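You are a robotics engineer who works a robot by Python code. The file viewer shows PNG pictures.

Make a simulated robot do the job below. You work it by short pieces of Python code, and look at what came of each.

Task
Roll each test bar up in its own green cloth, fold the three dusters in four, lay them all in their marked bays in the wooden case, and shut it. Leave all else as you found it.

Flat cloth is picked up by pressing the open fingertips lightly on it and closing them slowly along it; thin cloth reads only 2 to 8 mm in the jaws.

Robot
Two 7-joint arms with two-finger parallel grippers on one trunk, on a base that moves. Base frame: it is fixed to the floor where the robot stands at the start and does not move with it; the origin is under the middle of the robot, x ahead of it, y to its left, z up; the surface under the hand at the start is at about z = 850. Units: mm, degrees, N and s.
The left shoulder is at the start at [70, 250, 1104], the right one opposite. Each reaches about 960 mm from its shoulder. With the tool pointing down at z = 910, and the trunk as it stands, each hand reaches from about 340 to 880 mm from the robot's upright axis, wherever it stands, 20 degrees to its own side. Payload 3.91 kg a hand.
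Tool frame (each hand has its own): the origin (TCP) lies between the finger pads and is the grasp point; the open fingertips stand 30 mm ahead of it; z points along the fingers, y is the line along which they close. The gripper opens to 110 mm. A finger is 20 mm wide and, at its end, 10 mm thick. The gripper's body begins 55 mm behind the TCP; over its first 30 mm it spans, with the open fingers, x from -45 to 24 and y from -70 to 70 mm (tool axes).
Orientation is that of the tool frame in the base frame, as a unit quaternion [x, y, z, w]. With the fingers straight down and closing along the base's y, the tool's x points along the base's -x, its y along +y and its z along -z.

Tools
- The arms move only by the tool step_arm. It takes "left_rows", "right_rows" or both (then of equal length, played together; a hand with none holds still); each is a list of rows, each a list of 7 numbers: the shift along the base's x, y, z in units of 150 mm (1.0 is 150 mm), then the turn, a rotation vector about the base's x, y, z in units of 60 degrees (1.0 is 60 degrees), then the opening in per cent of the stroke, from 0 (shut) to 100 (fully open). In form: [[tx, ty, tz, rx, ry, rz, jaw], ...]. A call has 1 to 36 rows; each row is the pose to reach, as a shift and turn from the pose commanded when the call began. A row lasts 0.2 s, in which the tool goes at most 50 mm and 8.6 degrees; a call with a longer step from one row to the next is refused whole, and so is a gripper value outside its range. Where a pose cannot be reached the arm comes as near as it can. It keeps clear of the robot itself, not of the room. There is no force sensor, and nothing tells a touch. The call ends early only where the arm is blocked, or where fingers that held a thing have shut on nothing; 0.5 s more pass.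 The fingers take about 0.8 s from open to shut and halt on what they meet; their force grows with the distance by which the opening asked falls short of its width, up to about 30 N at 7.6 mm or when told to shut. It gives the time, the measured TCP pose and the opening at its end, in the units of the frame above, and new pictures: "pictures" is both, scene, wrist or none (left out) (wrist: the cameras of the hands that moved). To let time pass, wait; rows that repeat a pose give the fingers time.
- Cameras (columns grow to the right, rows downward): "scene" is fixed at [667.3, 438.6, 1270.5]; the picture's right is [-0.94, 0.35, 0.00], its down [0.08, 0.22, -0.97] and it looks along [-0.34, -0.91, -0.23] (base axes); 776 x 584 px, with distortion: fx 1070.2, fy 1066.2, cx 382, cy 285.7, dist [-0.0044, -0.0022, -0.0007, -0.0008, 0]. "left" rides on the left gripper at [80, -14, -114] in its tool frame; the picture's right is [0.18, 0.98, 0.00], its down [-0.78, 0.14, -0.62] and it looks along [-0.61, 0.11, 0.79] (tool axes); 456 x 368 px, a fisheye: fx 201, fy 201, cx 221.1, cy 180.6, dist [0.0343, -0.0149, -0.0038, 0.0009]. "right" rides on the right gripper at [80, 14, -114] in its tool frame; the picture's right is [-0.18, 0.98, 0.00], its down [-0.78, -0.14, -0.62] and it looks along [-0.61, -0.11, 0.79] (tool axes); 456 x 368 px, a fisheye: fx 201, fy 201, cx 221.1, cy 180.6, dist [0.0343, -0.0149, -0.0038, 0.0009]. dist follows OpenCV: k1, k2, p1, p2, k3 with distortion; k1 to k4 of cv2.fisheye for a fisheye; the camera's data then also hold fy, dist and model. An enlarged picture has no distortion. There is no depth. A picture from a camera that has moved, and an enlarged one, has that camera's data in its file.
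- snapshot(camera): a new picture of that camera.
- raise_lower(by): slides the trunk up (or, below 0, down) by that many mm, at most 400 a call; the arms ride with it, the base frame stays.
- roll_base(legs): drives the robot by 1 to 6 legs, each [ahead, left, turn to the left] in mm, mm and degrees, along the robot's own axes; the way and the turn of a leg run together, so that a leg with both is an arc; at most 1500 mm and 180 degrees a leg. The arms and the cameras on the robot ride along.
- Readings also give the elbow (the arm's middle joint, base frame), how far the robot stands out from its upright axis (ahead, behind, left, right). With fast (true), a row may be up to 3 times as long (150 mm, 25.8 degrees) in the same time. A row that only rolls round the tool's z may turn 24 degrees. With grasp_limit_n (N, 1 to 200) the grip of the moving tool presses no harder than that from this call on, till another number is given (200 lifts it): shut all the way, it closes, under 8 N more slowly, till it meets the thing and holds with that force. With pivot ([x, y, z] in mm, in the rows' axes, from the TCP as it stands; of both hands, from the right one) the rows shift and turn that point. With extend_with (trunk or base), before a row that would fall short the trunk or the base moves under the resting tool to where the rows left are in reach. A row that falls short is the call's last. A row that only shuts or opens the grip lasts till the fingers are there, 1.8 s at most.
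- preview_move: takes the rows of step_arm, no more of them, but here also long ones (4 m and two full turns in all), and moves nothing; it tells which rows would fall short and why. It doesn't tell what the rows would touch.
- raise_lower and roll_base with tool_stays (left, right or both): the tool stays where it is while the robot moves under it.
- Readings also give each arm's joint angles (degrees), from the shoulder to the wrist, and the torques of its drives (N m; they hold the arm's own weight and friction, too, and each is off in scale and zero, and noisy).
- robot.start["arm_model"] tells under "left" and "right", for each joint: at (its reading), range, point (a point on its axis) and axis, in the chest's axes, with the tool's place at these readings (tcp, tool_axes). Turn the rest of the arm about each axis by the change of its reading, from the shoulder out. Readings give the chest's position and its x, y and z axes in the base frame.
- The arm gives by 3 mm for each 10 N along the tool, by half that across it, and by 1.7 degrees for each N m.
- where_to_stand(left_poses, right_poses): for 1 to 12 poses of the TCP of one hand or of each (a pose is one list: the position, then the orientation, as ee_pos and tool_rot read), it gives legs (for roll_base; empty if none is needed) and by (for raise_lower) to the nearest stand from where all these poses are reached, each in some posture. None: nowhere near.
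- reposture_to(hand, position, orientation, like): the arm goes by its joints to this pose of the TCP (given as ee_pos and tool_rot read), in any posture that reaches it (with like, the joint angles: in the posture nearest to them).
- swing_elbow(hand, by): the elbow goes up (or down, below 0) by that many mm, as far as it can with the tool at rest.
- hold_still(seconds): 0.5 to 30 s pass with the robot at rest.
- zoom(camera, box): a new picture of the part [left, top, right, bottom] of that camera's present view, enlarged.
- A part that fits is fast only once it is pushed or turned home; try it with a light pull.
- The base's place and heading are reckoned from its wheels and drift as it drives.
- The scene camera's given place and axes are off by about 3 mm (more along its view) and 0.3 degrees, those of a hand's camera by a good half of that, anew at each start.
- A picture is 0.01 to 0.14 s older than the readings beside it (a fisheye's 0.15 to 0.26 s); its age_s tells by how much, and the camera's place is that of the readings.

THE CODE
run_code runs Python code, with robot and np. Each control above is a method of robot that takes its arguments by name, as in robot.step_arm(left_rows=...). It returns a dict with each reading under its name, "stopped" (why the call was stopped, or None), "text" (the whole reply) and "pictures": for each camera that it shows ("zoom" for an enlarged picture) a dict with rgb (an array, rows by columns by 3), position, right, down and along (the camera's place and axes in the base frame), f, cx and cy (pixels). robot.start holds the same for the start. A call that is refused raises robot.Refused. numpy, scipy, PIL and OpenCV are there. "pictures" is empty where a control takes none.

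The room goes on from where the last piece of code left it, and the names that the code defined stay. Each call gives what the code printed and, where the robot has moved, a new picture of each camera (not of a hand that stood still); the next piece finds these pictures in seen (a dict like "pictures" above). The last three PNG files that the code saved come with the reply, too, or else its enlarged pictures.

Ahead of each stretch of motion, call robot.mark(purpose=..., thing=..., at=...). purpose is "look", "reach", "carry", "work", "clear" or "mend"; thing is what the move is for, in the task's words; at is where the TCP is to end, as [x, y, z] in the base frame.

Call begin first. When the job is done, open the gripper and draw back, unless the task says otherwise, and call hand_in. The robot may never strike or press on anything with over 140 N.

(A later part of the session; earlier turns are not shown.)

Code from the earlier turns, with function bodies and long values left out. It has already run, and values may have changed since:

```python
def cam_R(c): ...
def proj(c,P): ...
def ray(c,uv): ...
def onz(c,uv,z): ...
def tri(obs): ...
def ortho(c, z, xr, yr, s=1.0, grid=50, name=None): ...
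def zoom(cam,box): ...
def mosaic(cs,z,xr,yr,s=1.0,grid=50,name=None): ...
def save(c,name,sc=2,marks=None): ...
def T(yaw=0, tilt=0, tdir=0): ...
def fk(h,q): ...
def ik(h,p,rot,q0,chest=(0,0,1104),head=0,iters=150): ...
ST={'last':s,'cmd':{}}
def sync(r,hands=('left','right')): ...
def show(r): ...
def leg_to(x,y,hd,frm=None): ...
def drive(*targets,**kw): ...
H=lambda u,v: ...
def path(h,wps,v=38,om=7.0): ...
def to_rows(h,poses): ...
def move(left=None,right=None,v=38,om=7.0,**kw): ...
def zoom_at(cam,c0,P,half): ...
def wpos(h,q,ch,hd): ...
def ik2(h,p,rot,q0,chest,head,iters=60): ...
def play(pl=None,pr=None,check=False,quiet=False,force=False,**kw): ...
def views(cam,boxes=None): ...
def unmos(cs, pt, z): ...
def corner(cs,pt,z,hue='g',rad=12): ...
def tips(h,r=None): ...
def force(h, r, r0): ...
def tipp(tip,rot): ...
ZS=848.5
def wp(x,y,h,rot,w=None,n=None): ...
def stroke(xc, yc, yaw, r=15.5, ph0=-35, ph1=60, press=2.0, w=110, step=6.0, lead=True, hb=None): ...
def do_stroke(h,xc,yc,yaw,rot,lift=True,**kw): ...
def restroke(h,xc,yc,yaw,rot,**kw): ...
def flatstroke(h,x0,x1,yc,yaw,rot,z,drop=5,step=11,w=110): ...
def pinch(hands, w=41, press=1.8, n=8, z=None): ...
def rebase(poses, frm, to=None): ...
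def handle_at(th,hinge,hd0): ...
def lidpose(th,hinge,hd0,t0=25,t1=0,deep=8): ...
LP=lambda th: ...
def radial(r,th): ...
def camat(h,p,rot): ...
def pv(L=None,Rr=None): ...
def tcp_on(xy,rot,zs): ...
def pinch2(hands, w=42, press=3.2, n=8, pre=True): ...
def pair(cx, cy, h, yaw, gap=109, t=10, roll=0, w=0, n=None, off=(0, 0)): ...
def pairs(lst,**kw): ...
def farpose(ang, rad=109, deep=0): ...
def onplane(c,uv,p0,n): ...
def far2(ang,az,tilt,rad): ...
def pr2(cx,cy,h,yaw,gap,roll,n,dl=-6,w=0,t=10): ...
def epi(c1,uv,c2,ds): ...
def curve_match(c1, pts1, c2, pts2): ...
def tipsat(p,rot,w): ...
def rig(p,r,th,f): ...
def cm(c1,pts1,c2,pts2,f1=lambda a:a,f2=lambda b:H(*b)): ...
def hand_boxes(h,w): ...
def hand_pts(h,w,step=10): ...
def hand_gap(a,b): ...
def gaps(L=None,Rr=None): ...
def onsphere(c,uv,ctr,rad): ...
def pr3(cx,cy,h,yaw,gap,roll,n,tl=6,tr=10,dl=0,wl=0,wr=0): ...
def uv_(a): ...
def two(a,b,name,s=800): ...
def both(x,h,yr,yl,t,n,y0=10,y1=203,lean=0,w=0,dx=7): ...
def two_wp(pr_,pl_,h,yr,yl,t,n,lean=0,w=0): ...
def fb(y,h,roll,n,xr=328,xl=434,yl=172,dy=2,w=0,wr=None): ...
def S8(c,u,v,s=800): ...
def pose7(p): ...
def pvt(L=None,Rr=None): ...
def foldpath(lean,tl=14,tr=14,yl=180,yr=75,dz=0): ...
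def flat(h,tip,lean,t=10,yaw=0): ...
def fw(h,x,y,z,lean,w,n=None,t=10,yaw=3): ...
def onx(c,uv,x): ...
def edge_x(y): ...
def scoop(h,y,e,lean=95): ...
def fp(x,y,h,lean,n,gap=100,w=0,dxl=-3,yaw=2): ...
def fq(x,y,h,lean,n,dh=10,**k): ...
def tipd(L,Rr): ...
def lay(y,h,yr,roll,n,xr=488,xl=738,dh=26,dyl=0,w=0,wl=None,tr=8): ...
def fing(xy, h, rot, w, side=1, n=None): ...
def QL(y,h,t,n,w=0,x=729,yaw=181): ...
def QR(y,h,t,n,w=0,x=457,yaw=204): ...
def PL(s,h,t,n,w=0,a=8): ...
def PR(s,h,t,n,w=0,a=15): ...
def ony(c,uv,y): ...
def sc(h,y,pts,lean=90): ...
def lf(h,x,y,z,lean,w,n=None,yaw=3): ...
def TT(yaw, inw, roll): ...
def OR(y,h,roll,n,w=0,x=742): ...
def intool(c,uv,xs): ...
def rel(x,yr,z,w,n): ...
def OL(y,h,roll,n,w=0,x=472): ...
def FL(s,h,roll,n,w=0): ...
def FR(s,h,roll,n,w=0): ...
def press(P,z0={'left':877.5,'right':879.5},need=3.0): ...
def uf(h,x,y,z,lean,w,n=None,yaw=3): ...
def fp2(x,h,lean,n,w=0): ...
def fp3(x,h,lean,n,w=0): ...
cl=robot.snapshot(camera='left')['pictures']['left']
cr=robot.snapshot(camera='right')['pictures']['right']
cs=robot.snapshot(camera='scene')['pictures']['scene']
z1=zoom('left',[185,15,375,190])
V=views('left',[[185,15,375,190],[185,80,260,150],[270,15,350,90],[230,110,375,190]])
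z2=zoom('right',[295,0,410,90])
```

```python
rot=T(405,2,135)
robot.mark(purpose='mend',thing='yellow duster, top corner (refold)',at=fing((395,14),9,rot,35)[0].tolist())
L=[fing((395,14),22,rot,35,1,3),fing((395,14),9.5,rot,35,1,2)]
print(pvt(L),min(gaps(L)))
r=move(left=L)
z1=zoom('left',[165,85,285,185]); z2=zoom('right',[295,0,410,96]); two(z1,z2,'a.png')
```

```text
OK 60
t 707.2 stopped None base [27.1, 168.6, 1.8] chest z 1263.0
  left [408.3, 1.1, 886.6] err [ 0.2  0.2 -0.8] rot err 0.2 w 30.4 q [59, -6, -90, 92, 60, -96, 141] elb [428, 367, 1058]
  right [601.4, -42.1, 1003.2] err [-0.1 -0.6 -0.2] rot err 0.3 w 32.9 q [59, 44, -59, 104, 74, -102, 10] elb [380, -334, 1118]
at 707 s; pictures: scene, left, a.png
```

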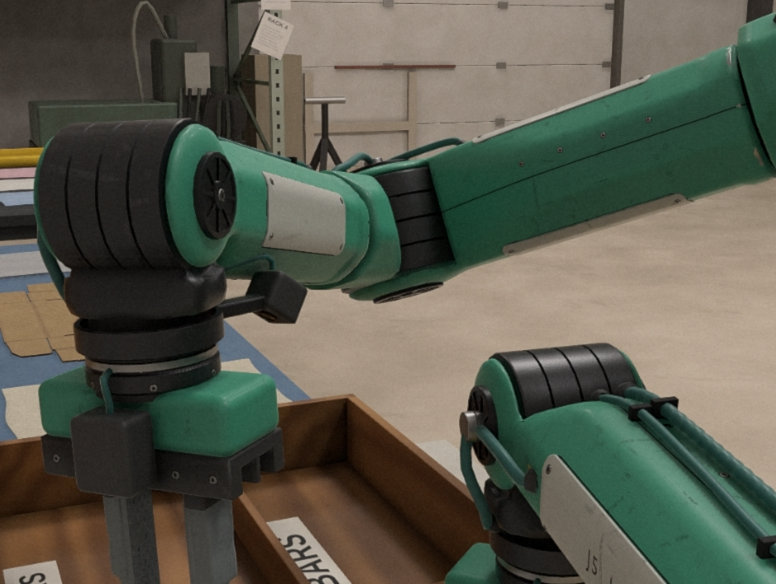

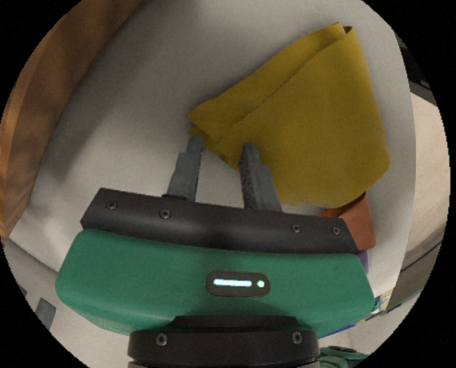

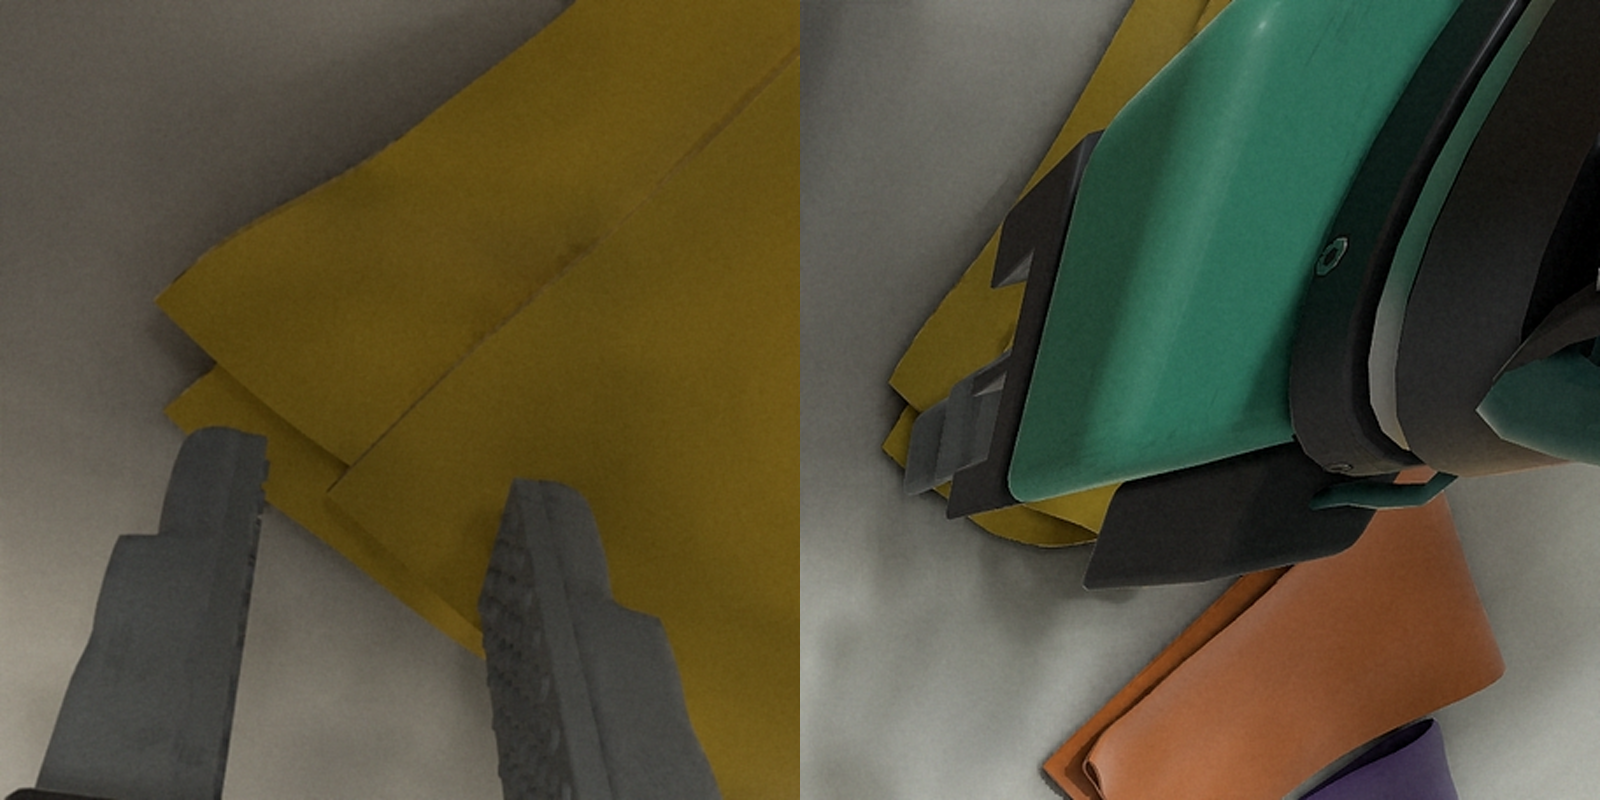

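```python
L=[fing((395,14),8.3,rot,26,1,2),fing((395,14),8.3,rot,13,1,3),fing((395,14),8.3,rot,0,1,3)]
r=move(left=L)
z1=zoom('left',[165,85,285,185]); z2=zoom('right',[295,0,410,96]); two(z1,z2,'a.png')
```

```text
t 709.1 stopped None base [27.1, 168.6, 1.8] chest z 1263.0
  left [395.9, 12.8, 886.7] err [ 0.2 -0.5 -0.1] rot err 0.4 w 0.0 q [58, -5, -90, 96, 60, -97, 142] elb [426, 377, 1053]
  right [601.5, -42.1, 1003.0] err [ 0.  -0.6 -0.4] rot err 0.3 w 32.9 q [59, 44, -59, 104, 74, -102, 10] elb [380, -334, 1118]
at 709 s; pictures: scene, left, a.png
```

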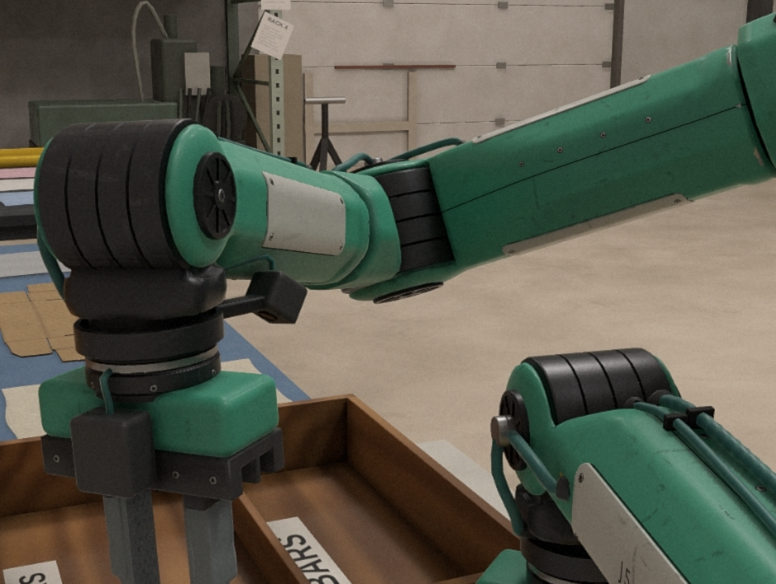

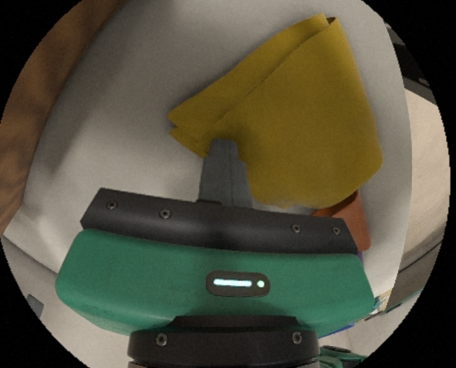

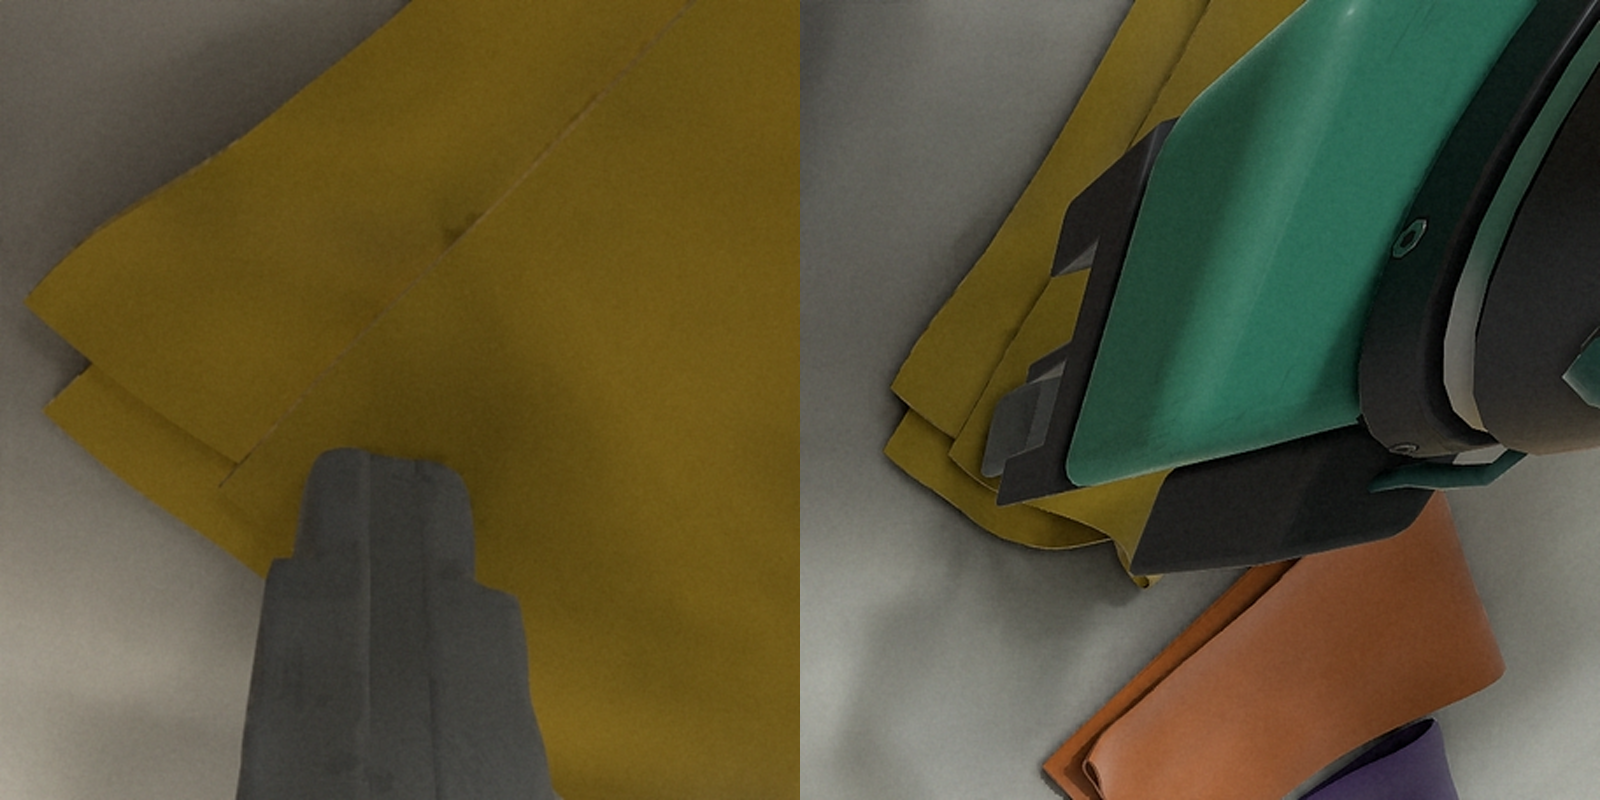

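```python
for a,b in [((219,487),(148,460)),((25,299),(90,388)),((43,410),(84,451))]:
    print(tri([(z1,S8(z1,*a)),(z2,S8(z2,*b))]), onz(z1,S8(z1,*a),ZS+5).round(1))
print(tips('left').round(1))
z3=zoom('right',[305,35,365,80]); save(z3,'a.png',2)
```

```text
(array([408.1,  -2.8, 855.3]), array([0.7, 0.7])) [[408.9  -1.3 853.5]]
(array([411. , -36.5, 854.6]), array([1.6, 1.6])) [[411.7 -34.7 853.5]]
(array([420.5, -24.3, 852.2]), array([1.5, 1.5])) [[420.1 -23.1 853.5]]
[[ 3.881e+02  6.700e+00  8.567e+02]
 [ 3.810e+02  1.380e+01  8.571e+02]
 [ 3.881e+02  6.700e+00  8.567e+02]
 [ 3.952e+02 -4.000e-01  8.563e+02]
 [ 4.023e+02  2.080e+01  8.568e+02]
 [ 3.952e+02  2.790e+01  8.572e+02]
 [ 4.023e+02  2.080e+01  8.568e+02]
 [ 4.093e+02  1.370e+01  8.564e+02]]
at 709 s; pictures: a.png
```

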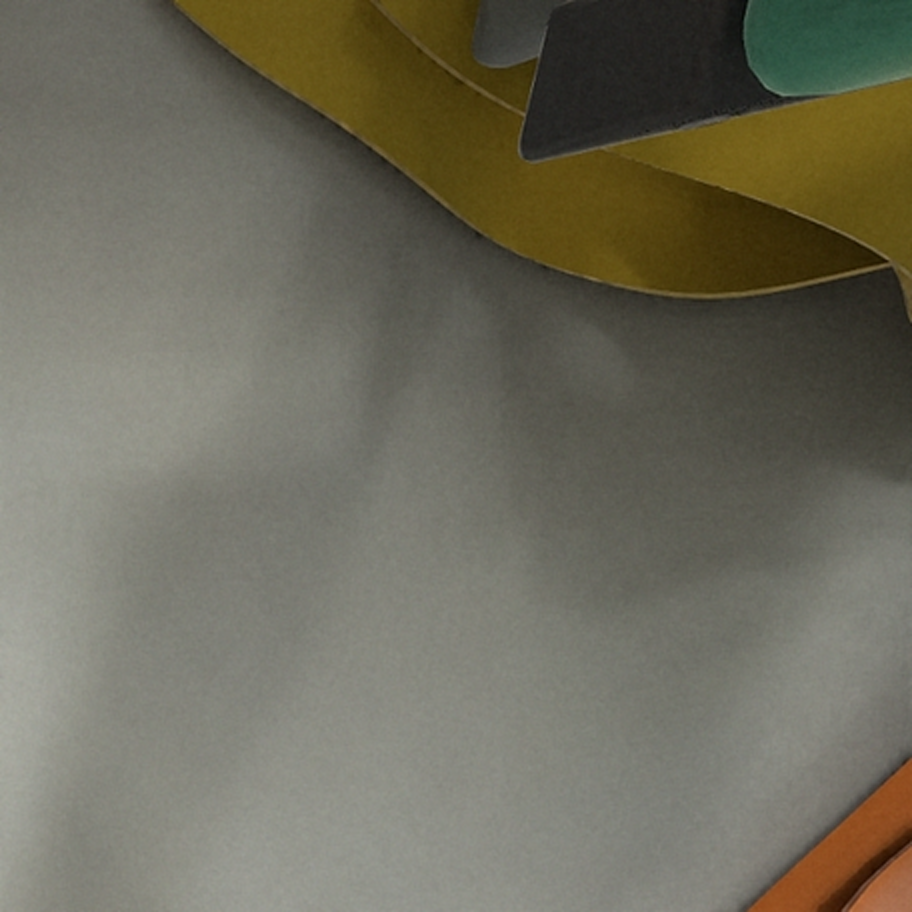

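```python
rot=T(362,6,92)
P=(399,-14)
robot.mark(purpose='mend',thing='yellow duster, free corner (refold)',at=fing(P,6,rot,35)[0].tolist())
L=[fing((398,2),24,T(385,3,115),24,1,3),fing(P,18,rot,35,1,4),fing(P,6,rot,35,1,2)]
print(pvt(L),min(gaps(L)))
r=move(left=L)
z1=zoom('left',[165,85,285,185]); z2=zoom('right',[290,0,380,75]); two(z1,z2,'a.png'); print(tips('left').round(1))
```

```text
OK 60
t 711.1 stopped None base [27.1, 168.6, 1.8] chest z 1263.4
  left [400.4, -34.2, 881.8] err [ 0.7  0.3 -0.7] rot err 0.2 w 31.9 q [64, -14, -96, 85, 65, -94, 101] elb [434, 315, 1092]
  right [601.5, -42.0, 1003.0] err [ 0.  -0.5 -0.4] rot err 0.3 w 32.9 q [59, 44, -59, 104, 74, -102, 10] elb [380, -334, 1118]
[[389.8 -15.5 853.7]
 [389.4  -5.5 854.8]
 [390.8 -47.2 850.3]
 [391.2 -57.1 849.2]
 [409.7 -14.8 853.7]
 [409.4  -4.8 854.8]
 [410.8 -46.5 850.3]
 [411.2 -56.4 849.2]]
at 711 s; pictures: scene, left, a.png
```

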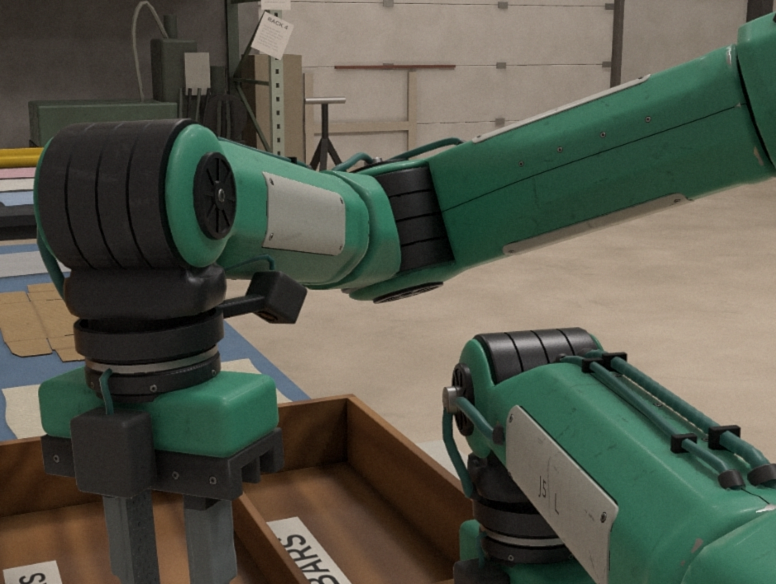

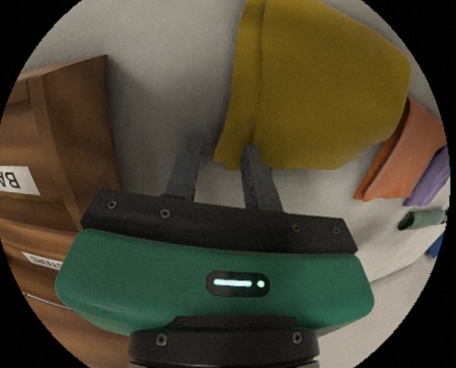

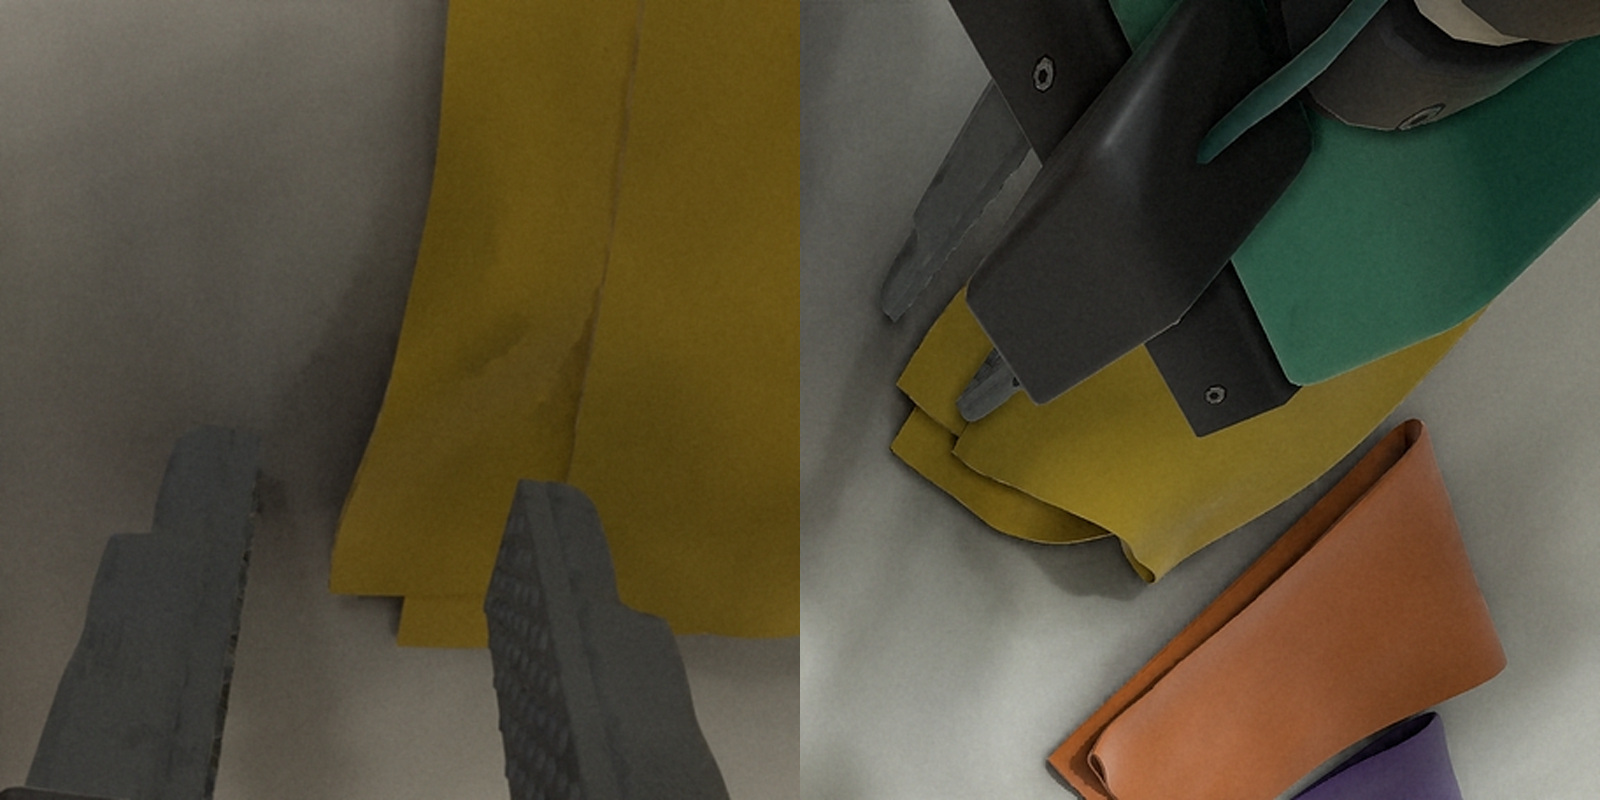

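```python
L=[fing(P,5.3,rot,24,1,2),fing(P,5.3,rot,15,1,2)]
r=move(left=L)
z1=zoom('left',[165,85,285,185]); z2=zoom('right',[290,0,380,75]); two(z1,z2,'a.png'); print(tips('left').round(1))
```

```text
t 712.2 stopped None base [27.1, 168.6, 1.8] chest z 1263.4
  left [399.8, -24.4, 882.0] err [ 0.4  0.2 -0.9] rot err 0.2 w 12.9 q [64, -13, -96, 87, 65, -95, 101] elb [436, 325, 1090]
  right [601.5, -42.0, 1003.0] err [ 0.  -0.5 -0.4] rot err 0.3 w 32.9 q [59, 44, -59, 104, 74, -102, 10] elb [380, -334, 1118]
[[389.4 -15.1 852.9]
 [389.1  -5.2 854. ]
 [389.8 -27.9 851.5]
 [390.2 -37.9 850.4]
 [409.4 -14.4 852.8]
 [409.1  -4.5 853.9]
 [409.8 -27.2 851.5]
 [410.2 -37.2 850.4]]
at 712 s; pictures: scene, left, a.png
```

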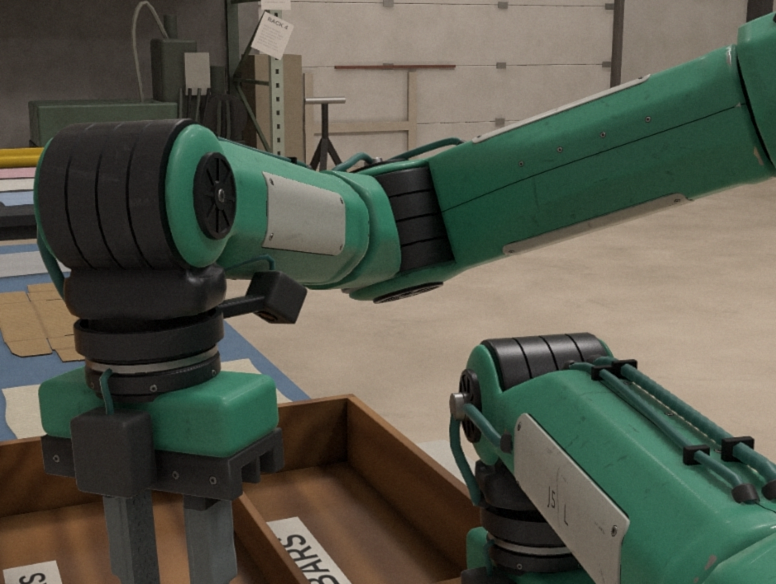

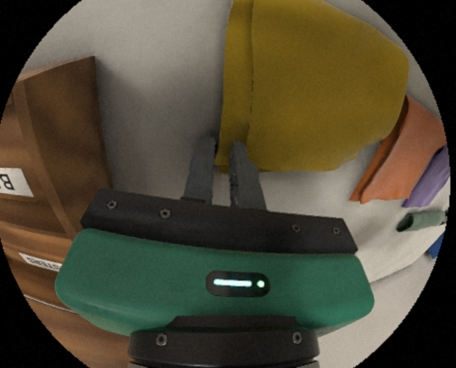

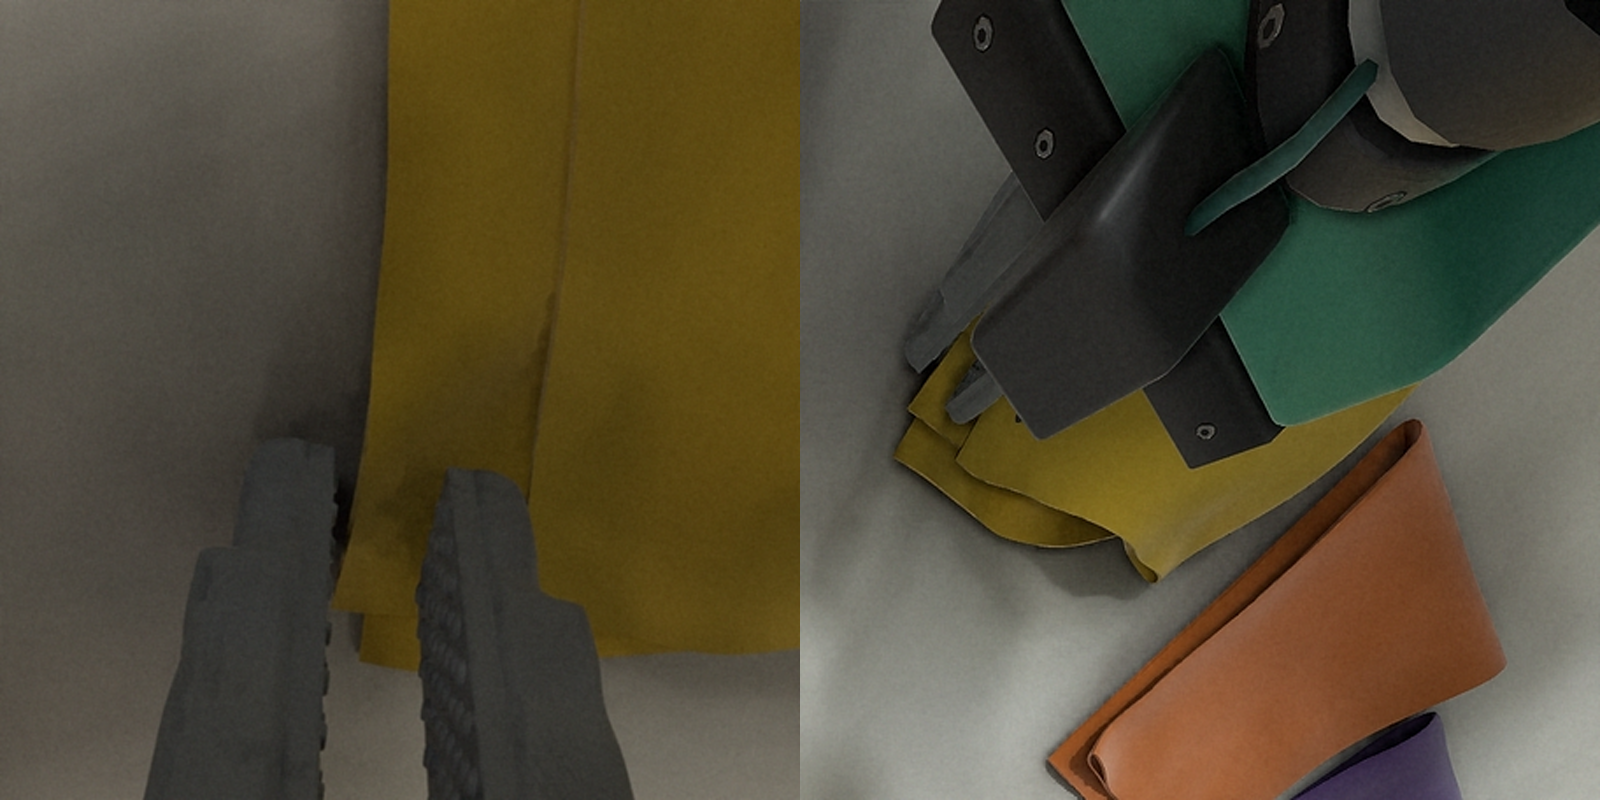

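```python
z1=zoom('left',[195,130,255,180]); z2=zoom('right',[295,25,325,50]); two(z1,z2,'a.png')
```

```text
at 712 s; pictures: a.png
```

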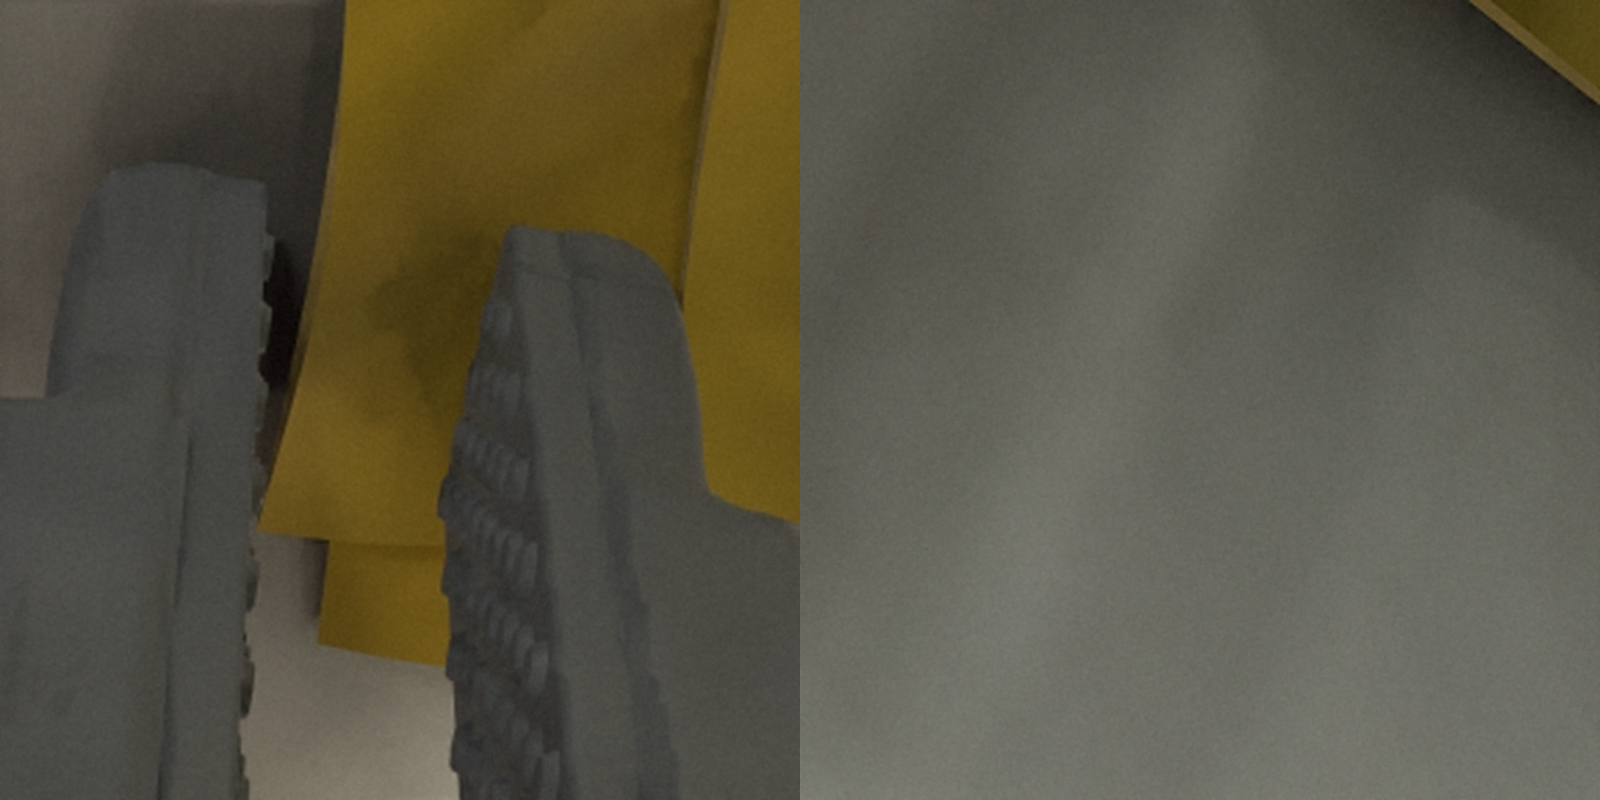

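```python
def zat(cam,P,half=15):
    c=robot.snapshot(camera=cam)['pictures'][cam]; u,v=proj(c,P)[0]
    u=min(max(u,half),c['rgb'].shape[1]-half); v=min(max(v,half),c['rgb'].shape[0]-half)
    return zoom(cam,[u-half,v-half,u+half,v+half])
z2=zat('right',[412,-20,855],16); two(z1,z2,'a.png')
```

```text
at 712 s; pictures: a.png
```

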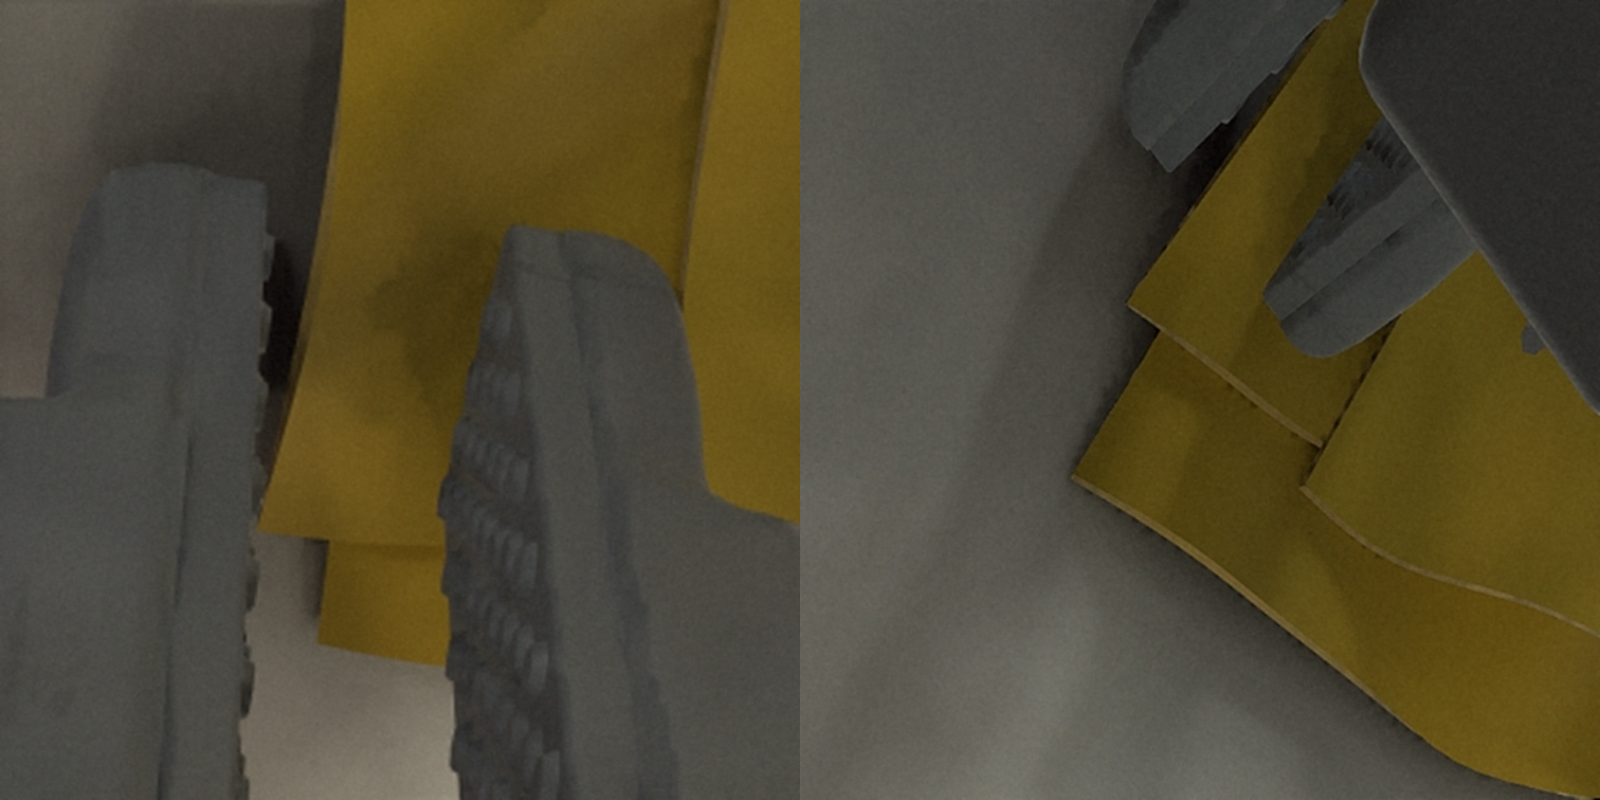

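```python
for a,b in [((258,530),(328,303)),((319,645),(274,477)),((441,510),(465,297))]:
    print(tri([(z1,S8(z1,*a)),(z2,S8(z2,*b))]))
print(onz(z1,S8(z1,510,228),852.9), onz(z1,S8(z1,266,181),851.5), onz(z1,S8(z1,441,500),852.9))
r=ST['last']; print(r['left_joint torques'])
```

```text
(array([411.6, -26.8, 854.1]), array([2.5, 2.5]))
(array([421.5, -20.4, 852.3]), array([2.4, 2.4]))
(array([405.2, -16.7, 859.2]), array([2.5, 2.5]))
[[388.81618473 -12.97463229 852.9       ]] [[388.82420679 -28.07865271 851.5       ]] [[408.74659561 -12.48716367 852.9       ]]
[20.3, -6.94, 8.37, 3.61, -0.04, -0.24, -0.01]
at 712 s; pictures: none, as the robot has not moved
```

```python
rot=T(362,0,0); P=(400,-12.5)
r0=move(left=[fing(P,6,rot,19,1,2)],quiet=True)
for hh in (3.4,2.2):
    r=move(left=[fing(P,hh,rot,19,1,1)],quiet=True); F=force('left',r,r0); e=r['left_ee_pos'][2]-ST['cmd']['left'][0][2]
    print(hh,r['left_ee_pos'],e,F, r0['left_ee_pos'])
    if F[2]>2.0: break
z1=zoom('left',[195,130,255,190]); z2=zat('right',[412,-20,855],16); two(z1,z2,'a.png')
```

```text
3.4 [401.5, -21.7, 881.8] -0.10000000000002274 [-0.2  0.6  2.9] [400.9, -22.3, 884.1]
at 714 s; pictures: scene, left, a.png
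```

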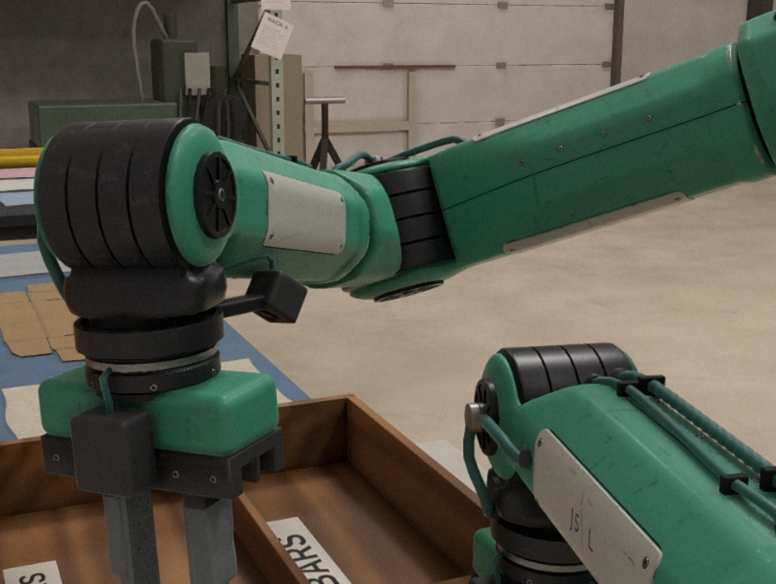

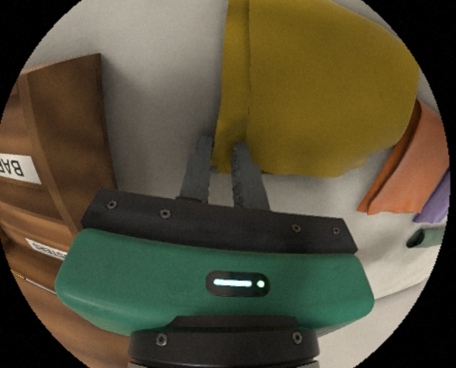

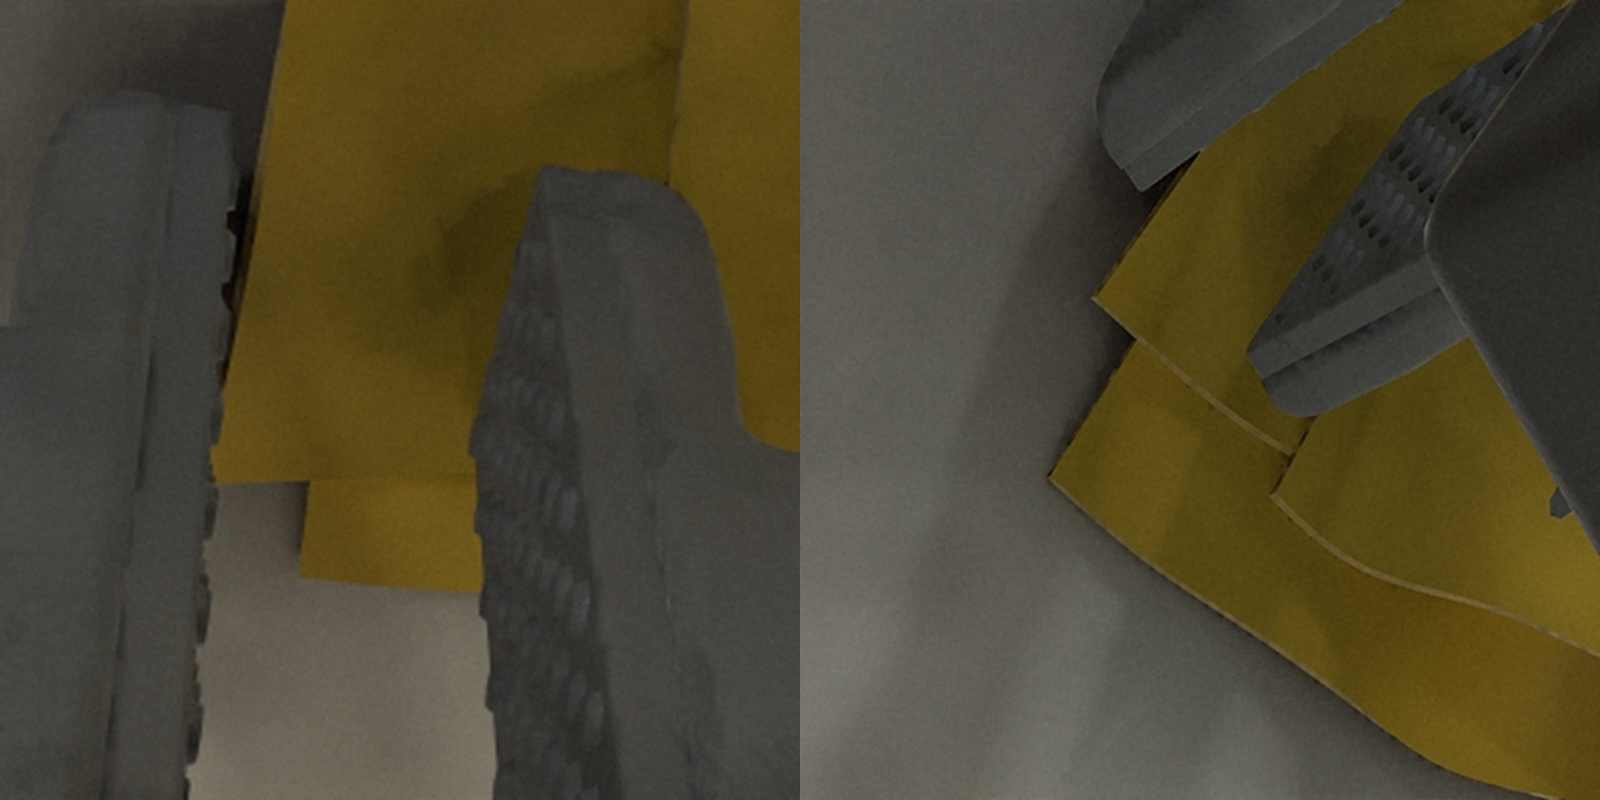

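```python
L=[fing(P,2.2,rot,19,1,1),fing(P,2.2,rot,12,1,2),fing(P,2.6,rot,0,1,4)]
r=move(left=L); print(force('left',r,r0))
z1=zoom('left',[195,130,255,190]); z2=zat('right',[412,-15,855],16); two(z1,z2,'a.png')
```

```text
t 715.7 stopped None base [27.1, 168.6, 1.8] chest z 1264.4
  left [400.1, -12.8, 881.0] err [ 0.1 -0.3 -0.1] rot err 0.3 w 1.9 q [63, -8, -96, 92, 63, -90, 102] elb [440, 356, 1085]
  right [601.4, -42.0, 1003.1] err [-0.1 -0.5 -0.3] rot err 0.3 w 32.9 q [59, 44, -59, 104, 74, -102, 10] elb [379, -334, 1119]
[-0.  -0.7  4.3]
at 716 s; pictures: scene, left, a.png
```

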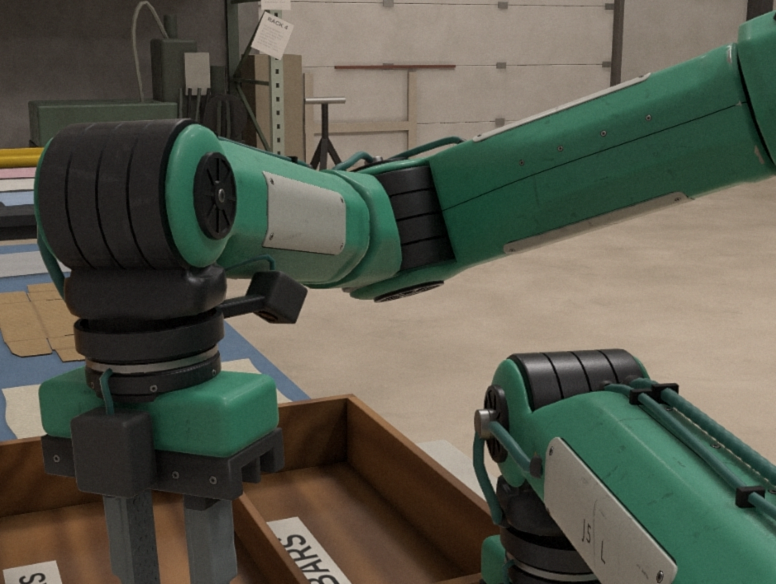

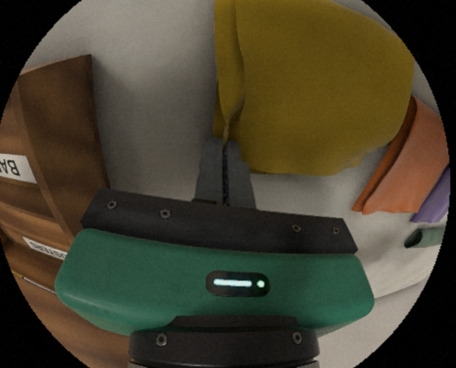

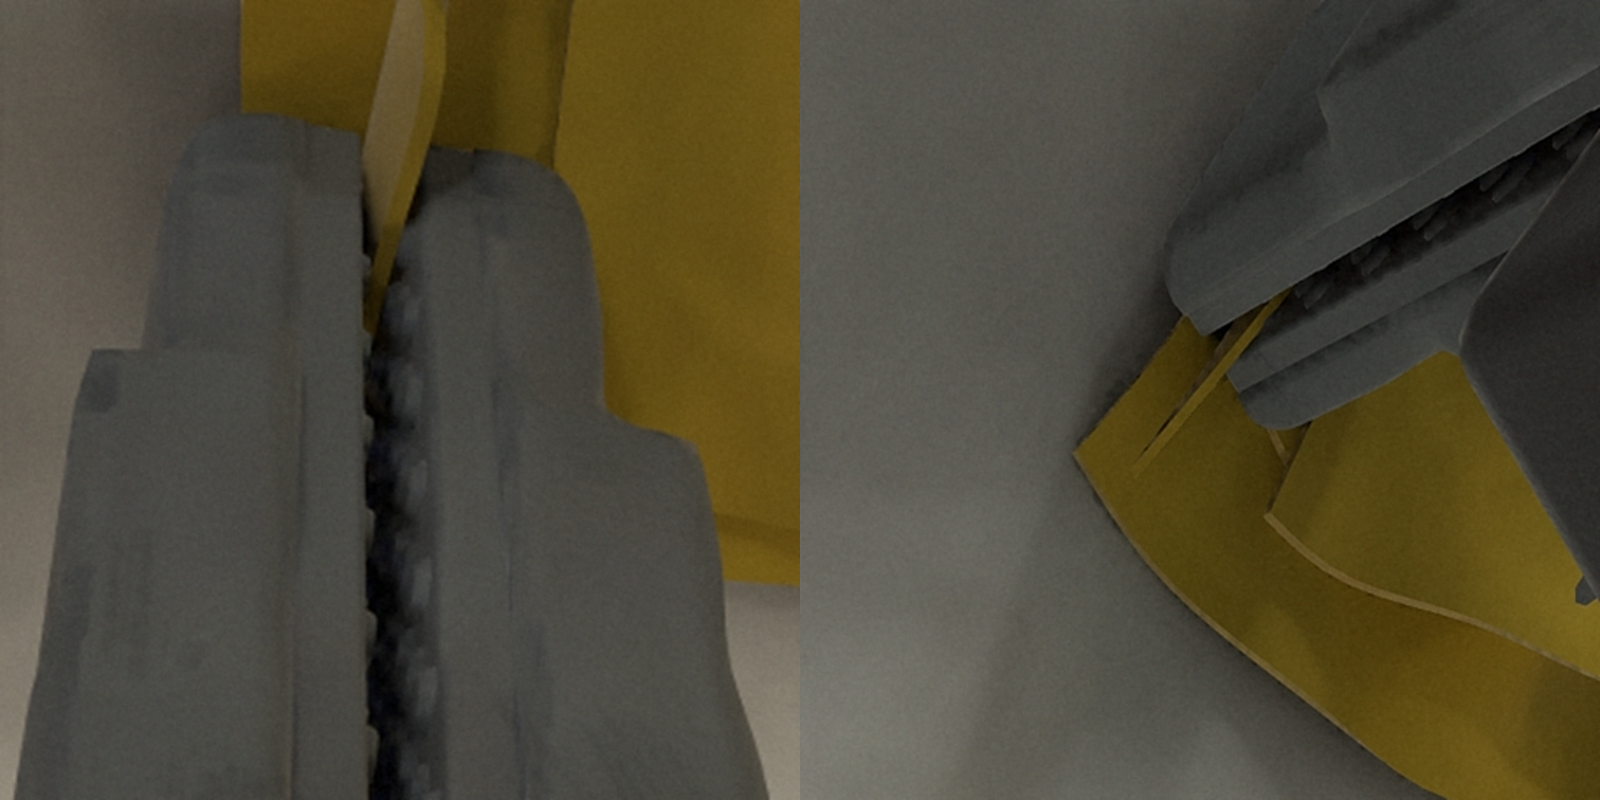

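```python
rR=T(182,5,92)
for xl,yl,hl,tl,td in [(335,35,105,20,-30),(345,45,100,25,-40),(350,60,90,25,-45),(330,20,115,15,-20)]:
    L=[wp(392,-8,30,T(362,4,td),0,3),wp(370,10,75,T(362,tl*.6,td),0,4),wp(xl,yl,hl,T(362,tl,td),0,6),wp(xl,yl,hl,T(362,tl,td),0,9)]
    Rr=[wp(560,-30,120,T(120,3,110),32,12),fing((440,0),50,rR,35,-1,10),fing((412,0),0,rR,35,-1,3)]
    print((xl,yl,hl,tl,td),pvt(L,Rr),gaps(L,Rr)[::3],min(gaps(L,Rr)))
```

```text
(335, 35, 105, 20, -30) OK [90, 103, 120, 137, 157, 128, 86, 48, 29] 29
(345, 45, 100, 25, -40) OK [90, 103, 123, 141, 158, 131, 89, 55, 33] 33
(350, 60, 90, 25, -45) OK [90, 102, 122, 143, 159, 132, 92, 54, 28] 28
(330, 20, 115, 15, -20) OK [91, 103, 116, 129, 145, 119, 80, 42, 15] 15
at 716 s; pictures: scene
```

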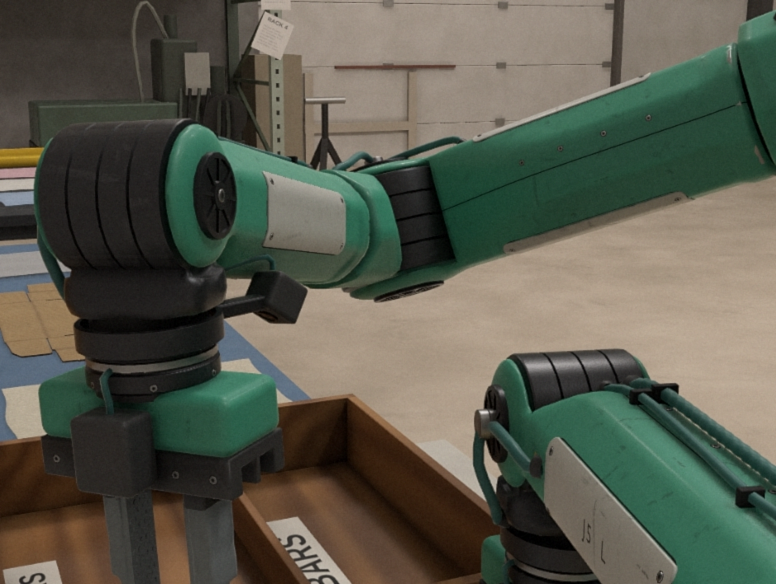

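```python
xl,yl,hl,tl,td=325,38,108,25,-35
L=[wp(392,-8,30,T(362,4,td),0,3),wp(368,10,75,T(362,tl*.6,td),0,4),wp(xl,yl,hl,T(362,tl,td),0,6),wp(xl,yl,hl,T(362,tl,td),0,9)]
Rr=[wp(560,-30,120,T(120,3,110),32,12),fing((445,0),50,rR,35,-1,10)]
print(pvt(L,Rr),min(gaps(L,Rr)))
robot.mark(purpose='mend',thing='yellow duster, second corner (refold)',at=Rr[-1][0].tolist())
if pvt(L,Rr)=='OK' and min(gaps(L,Rr))>30: r=move(left=L,right=Rr)
z1=zoom('left',[120,40,340,220]); z2=zoom('right',[120,40,340,220]); two(z1,z2,'a.png')
```

```text
left hand would fall short: row 12, 13, 14, 15, 16, 17, 18, 19, 20, 21, 22 (row 12: the arm would meet the robot's body; short by 11.0 mm and 2.0 degr 71
at 716 s; pictures: scene, a.png
```

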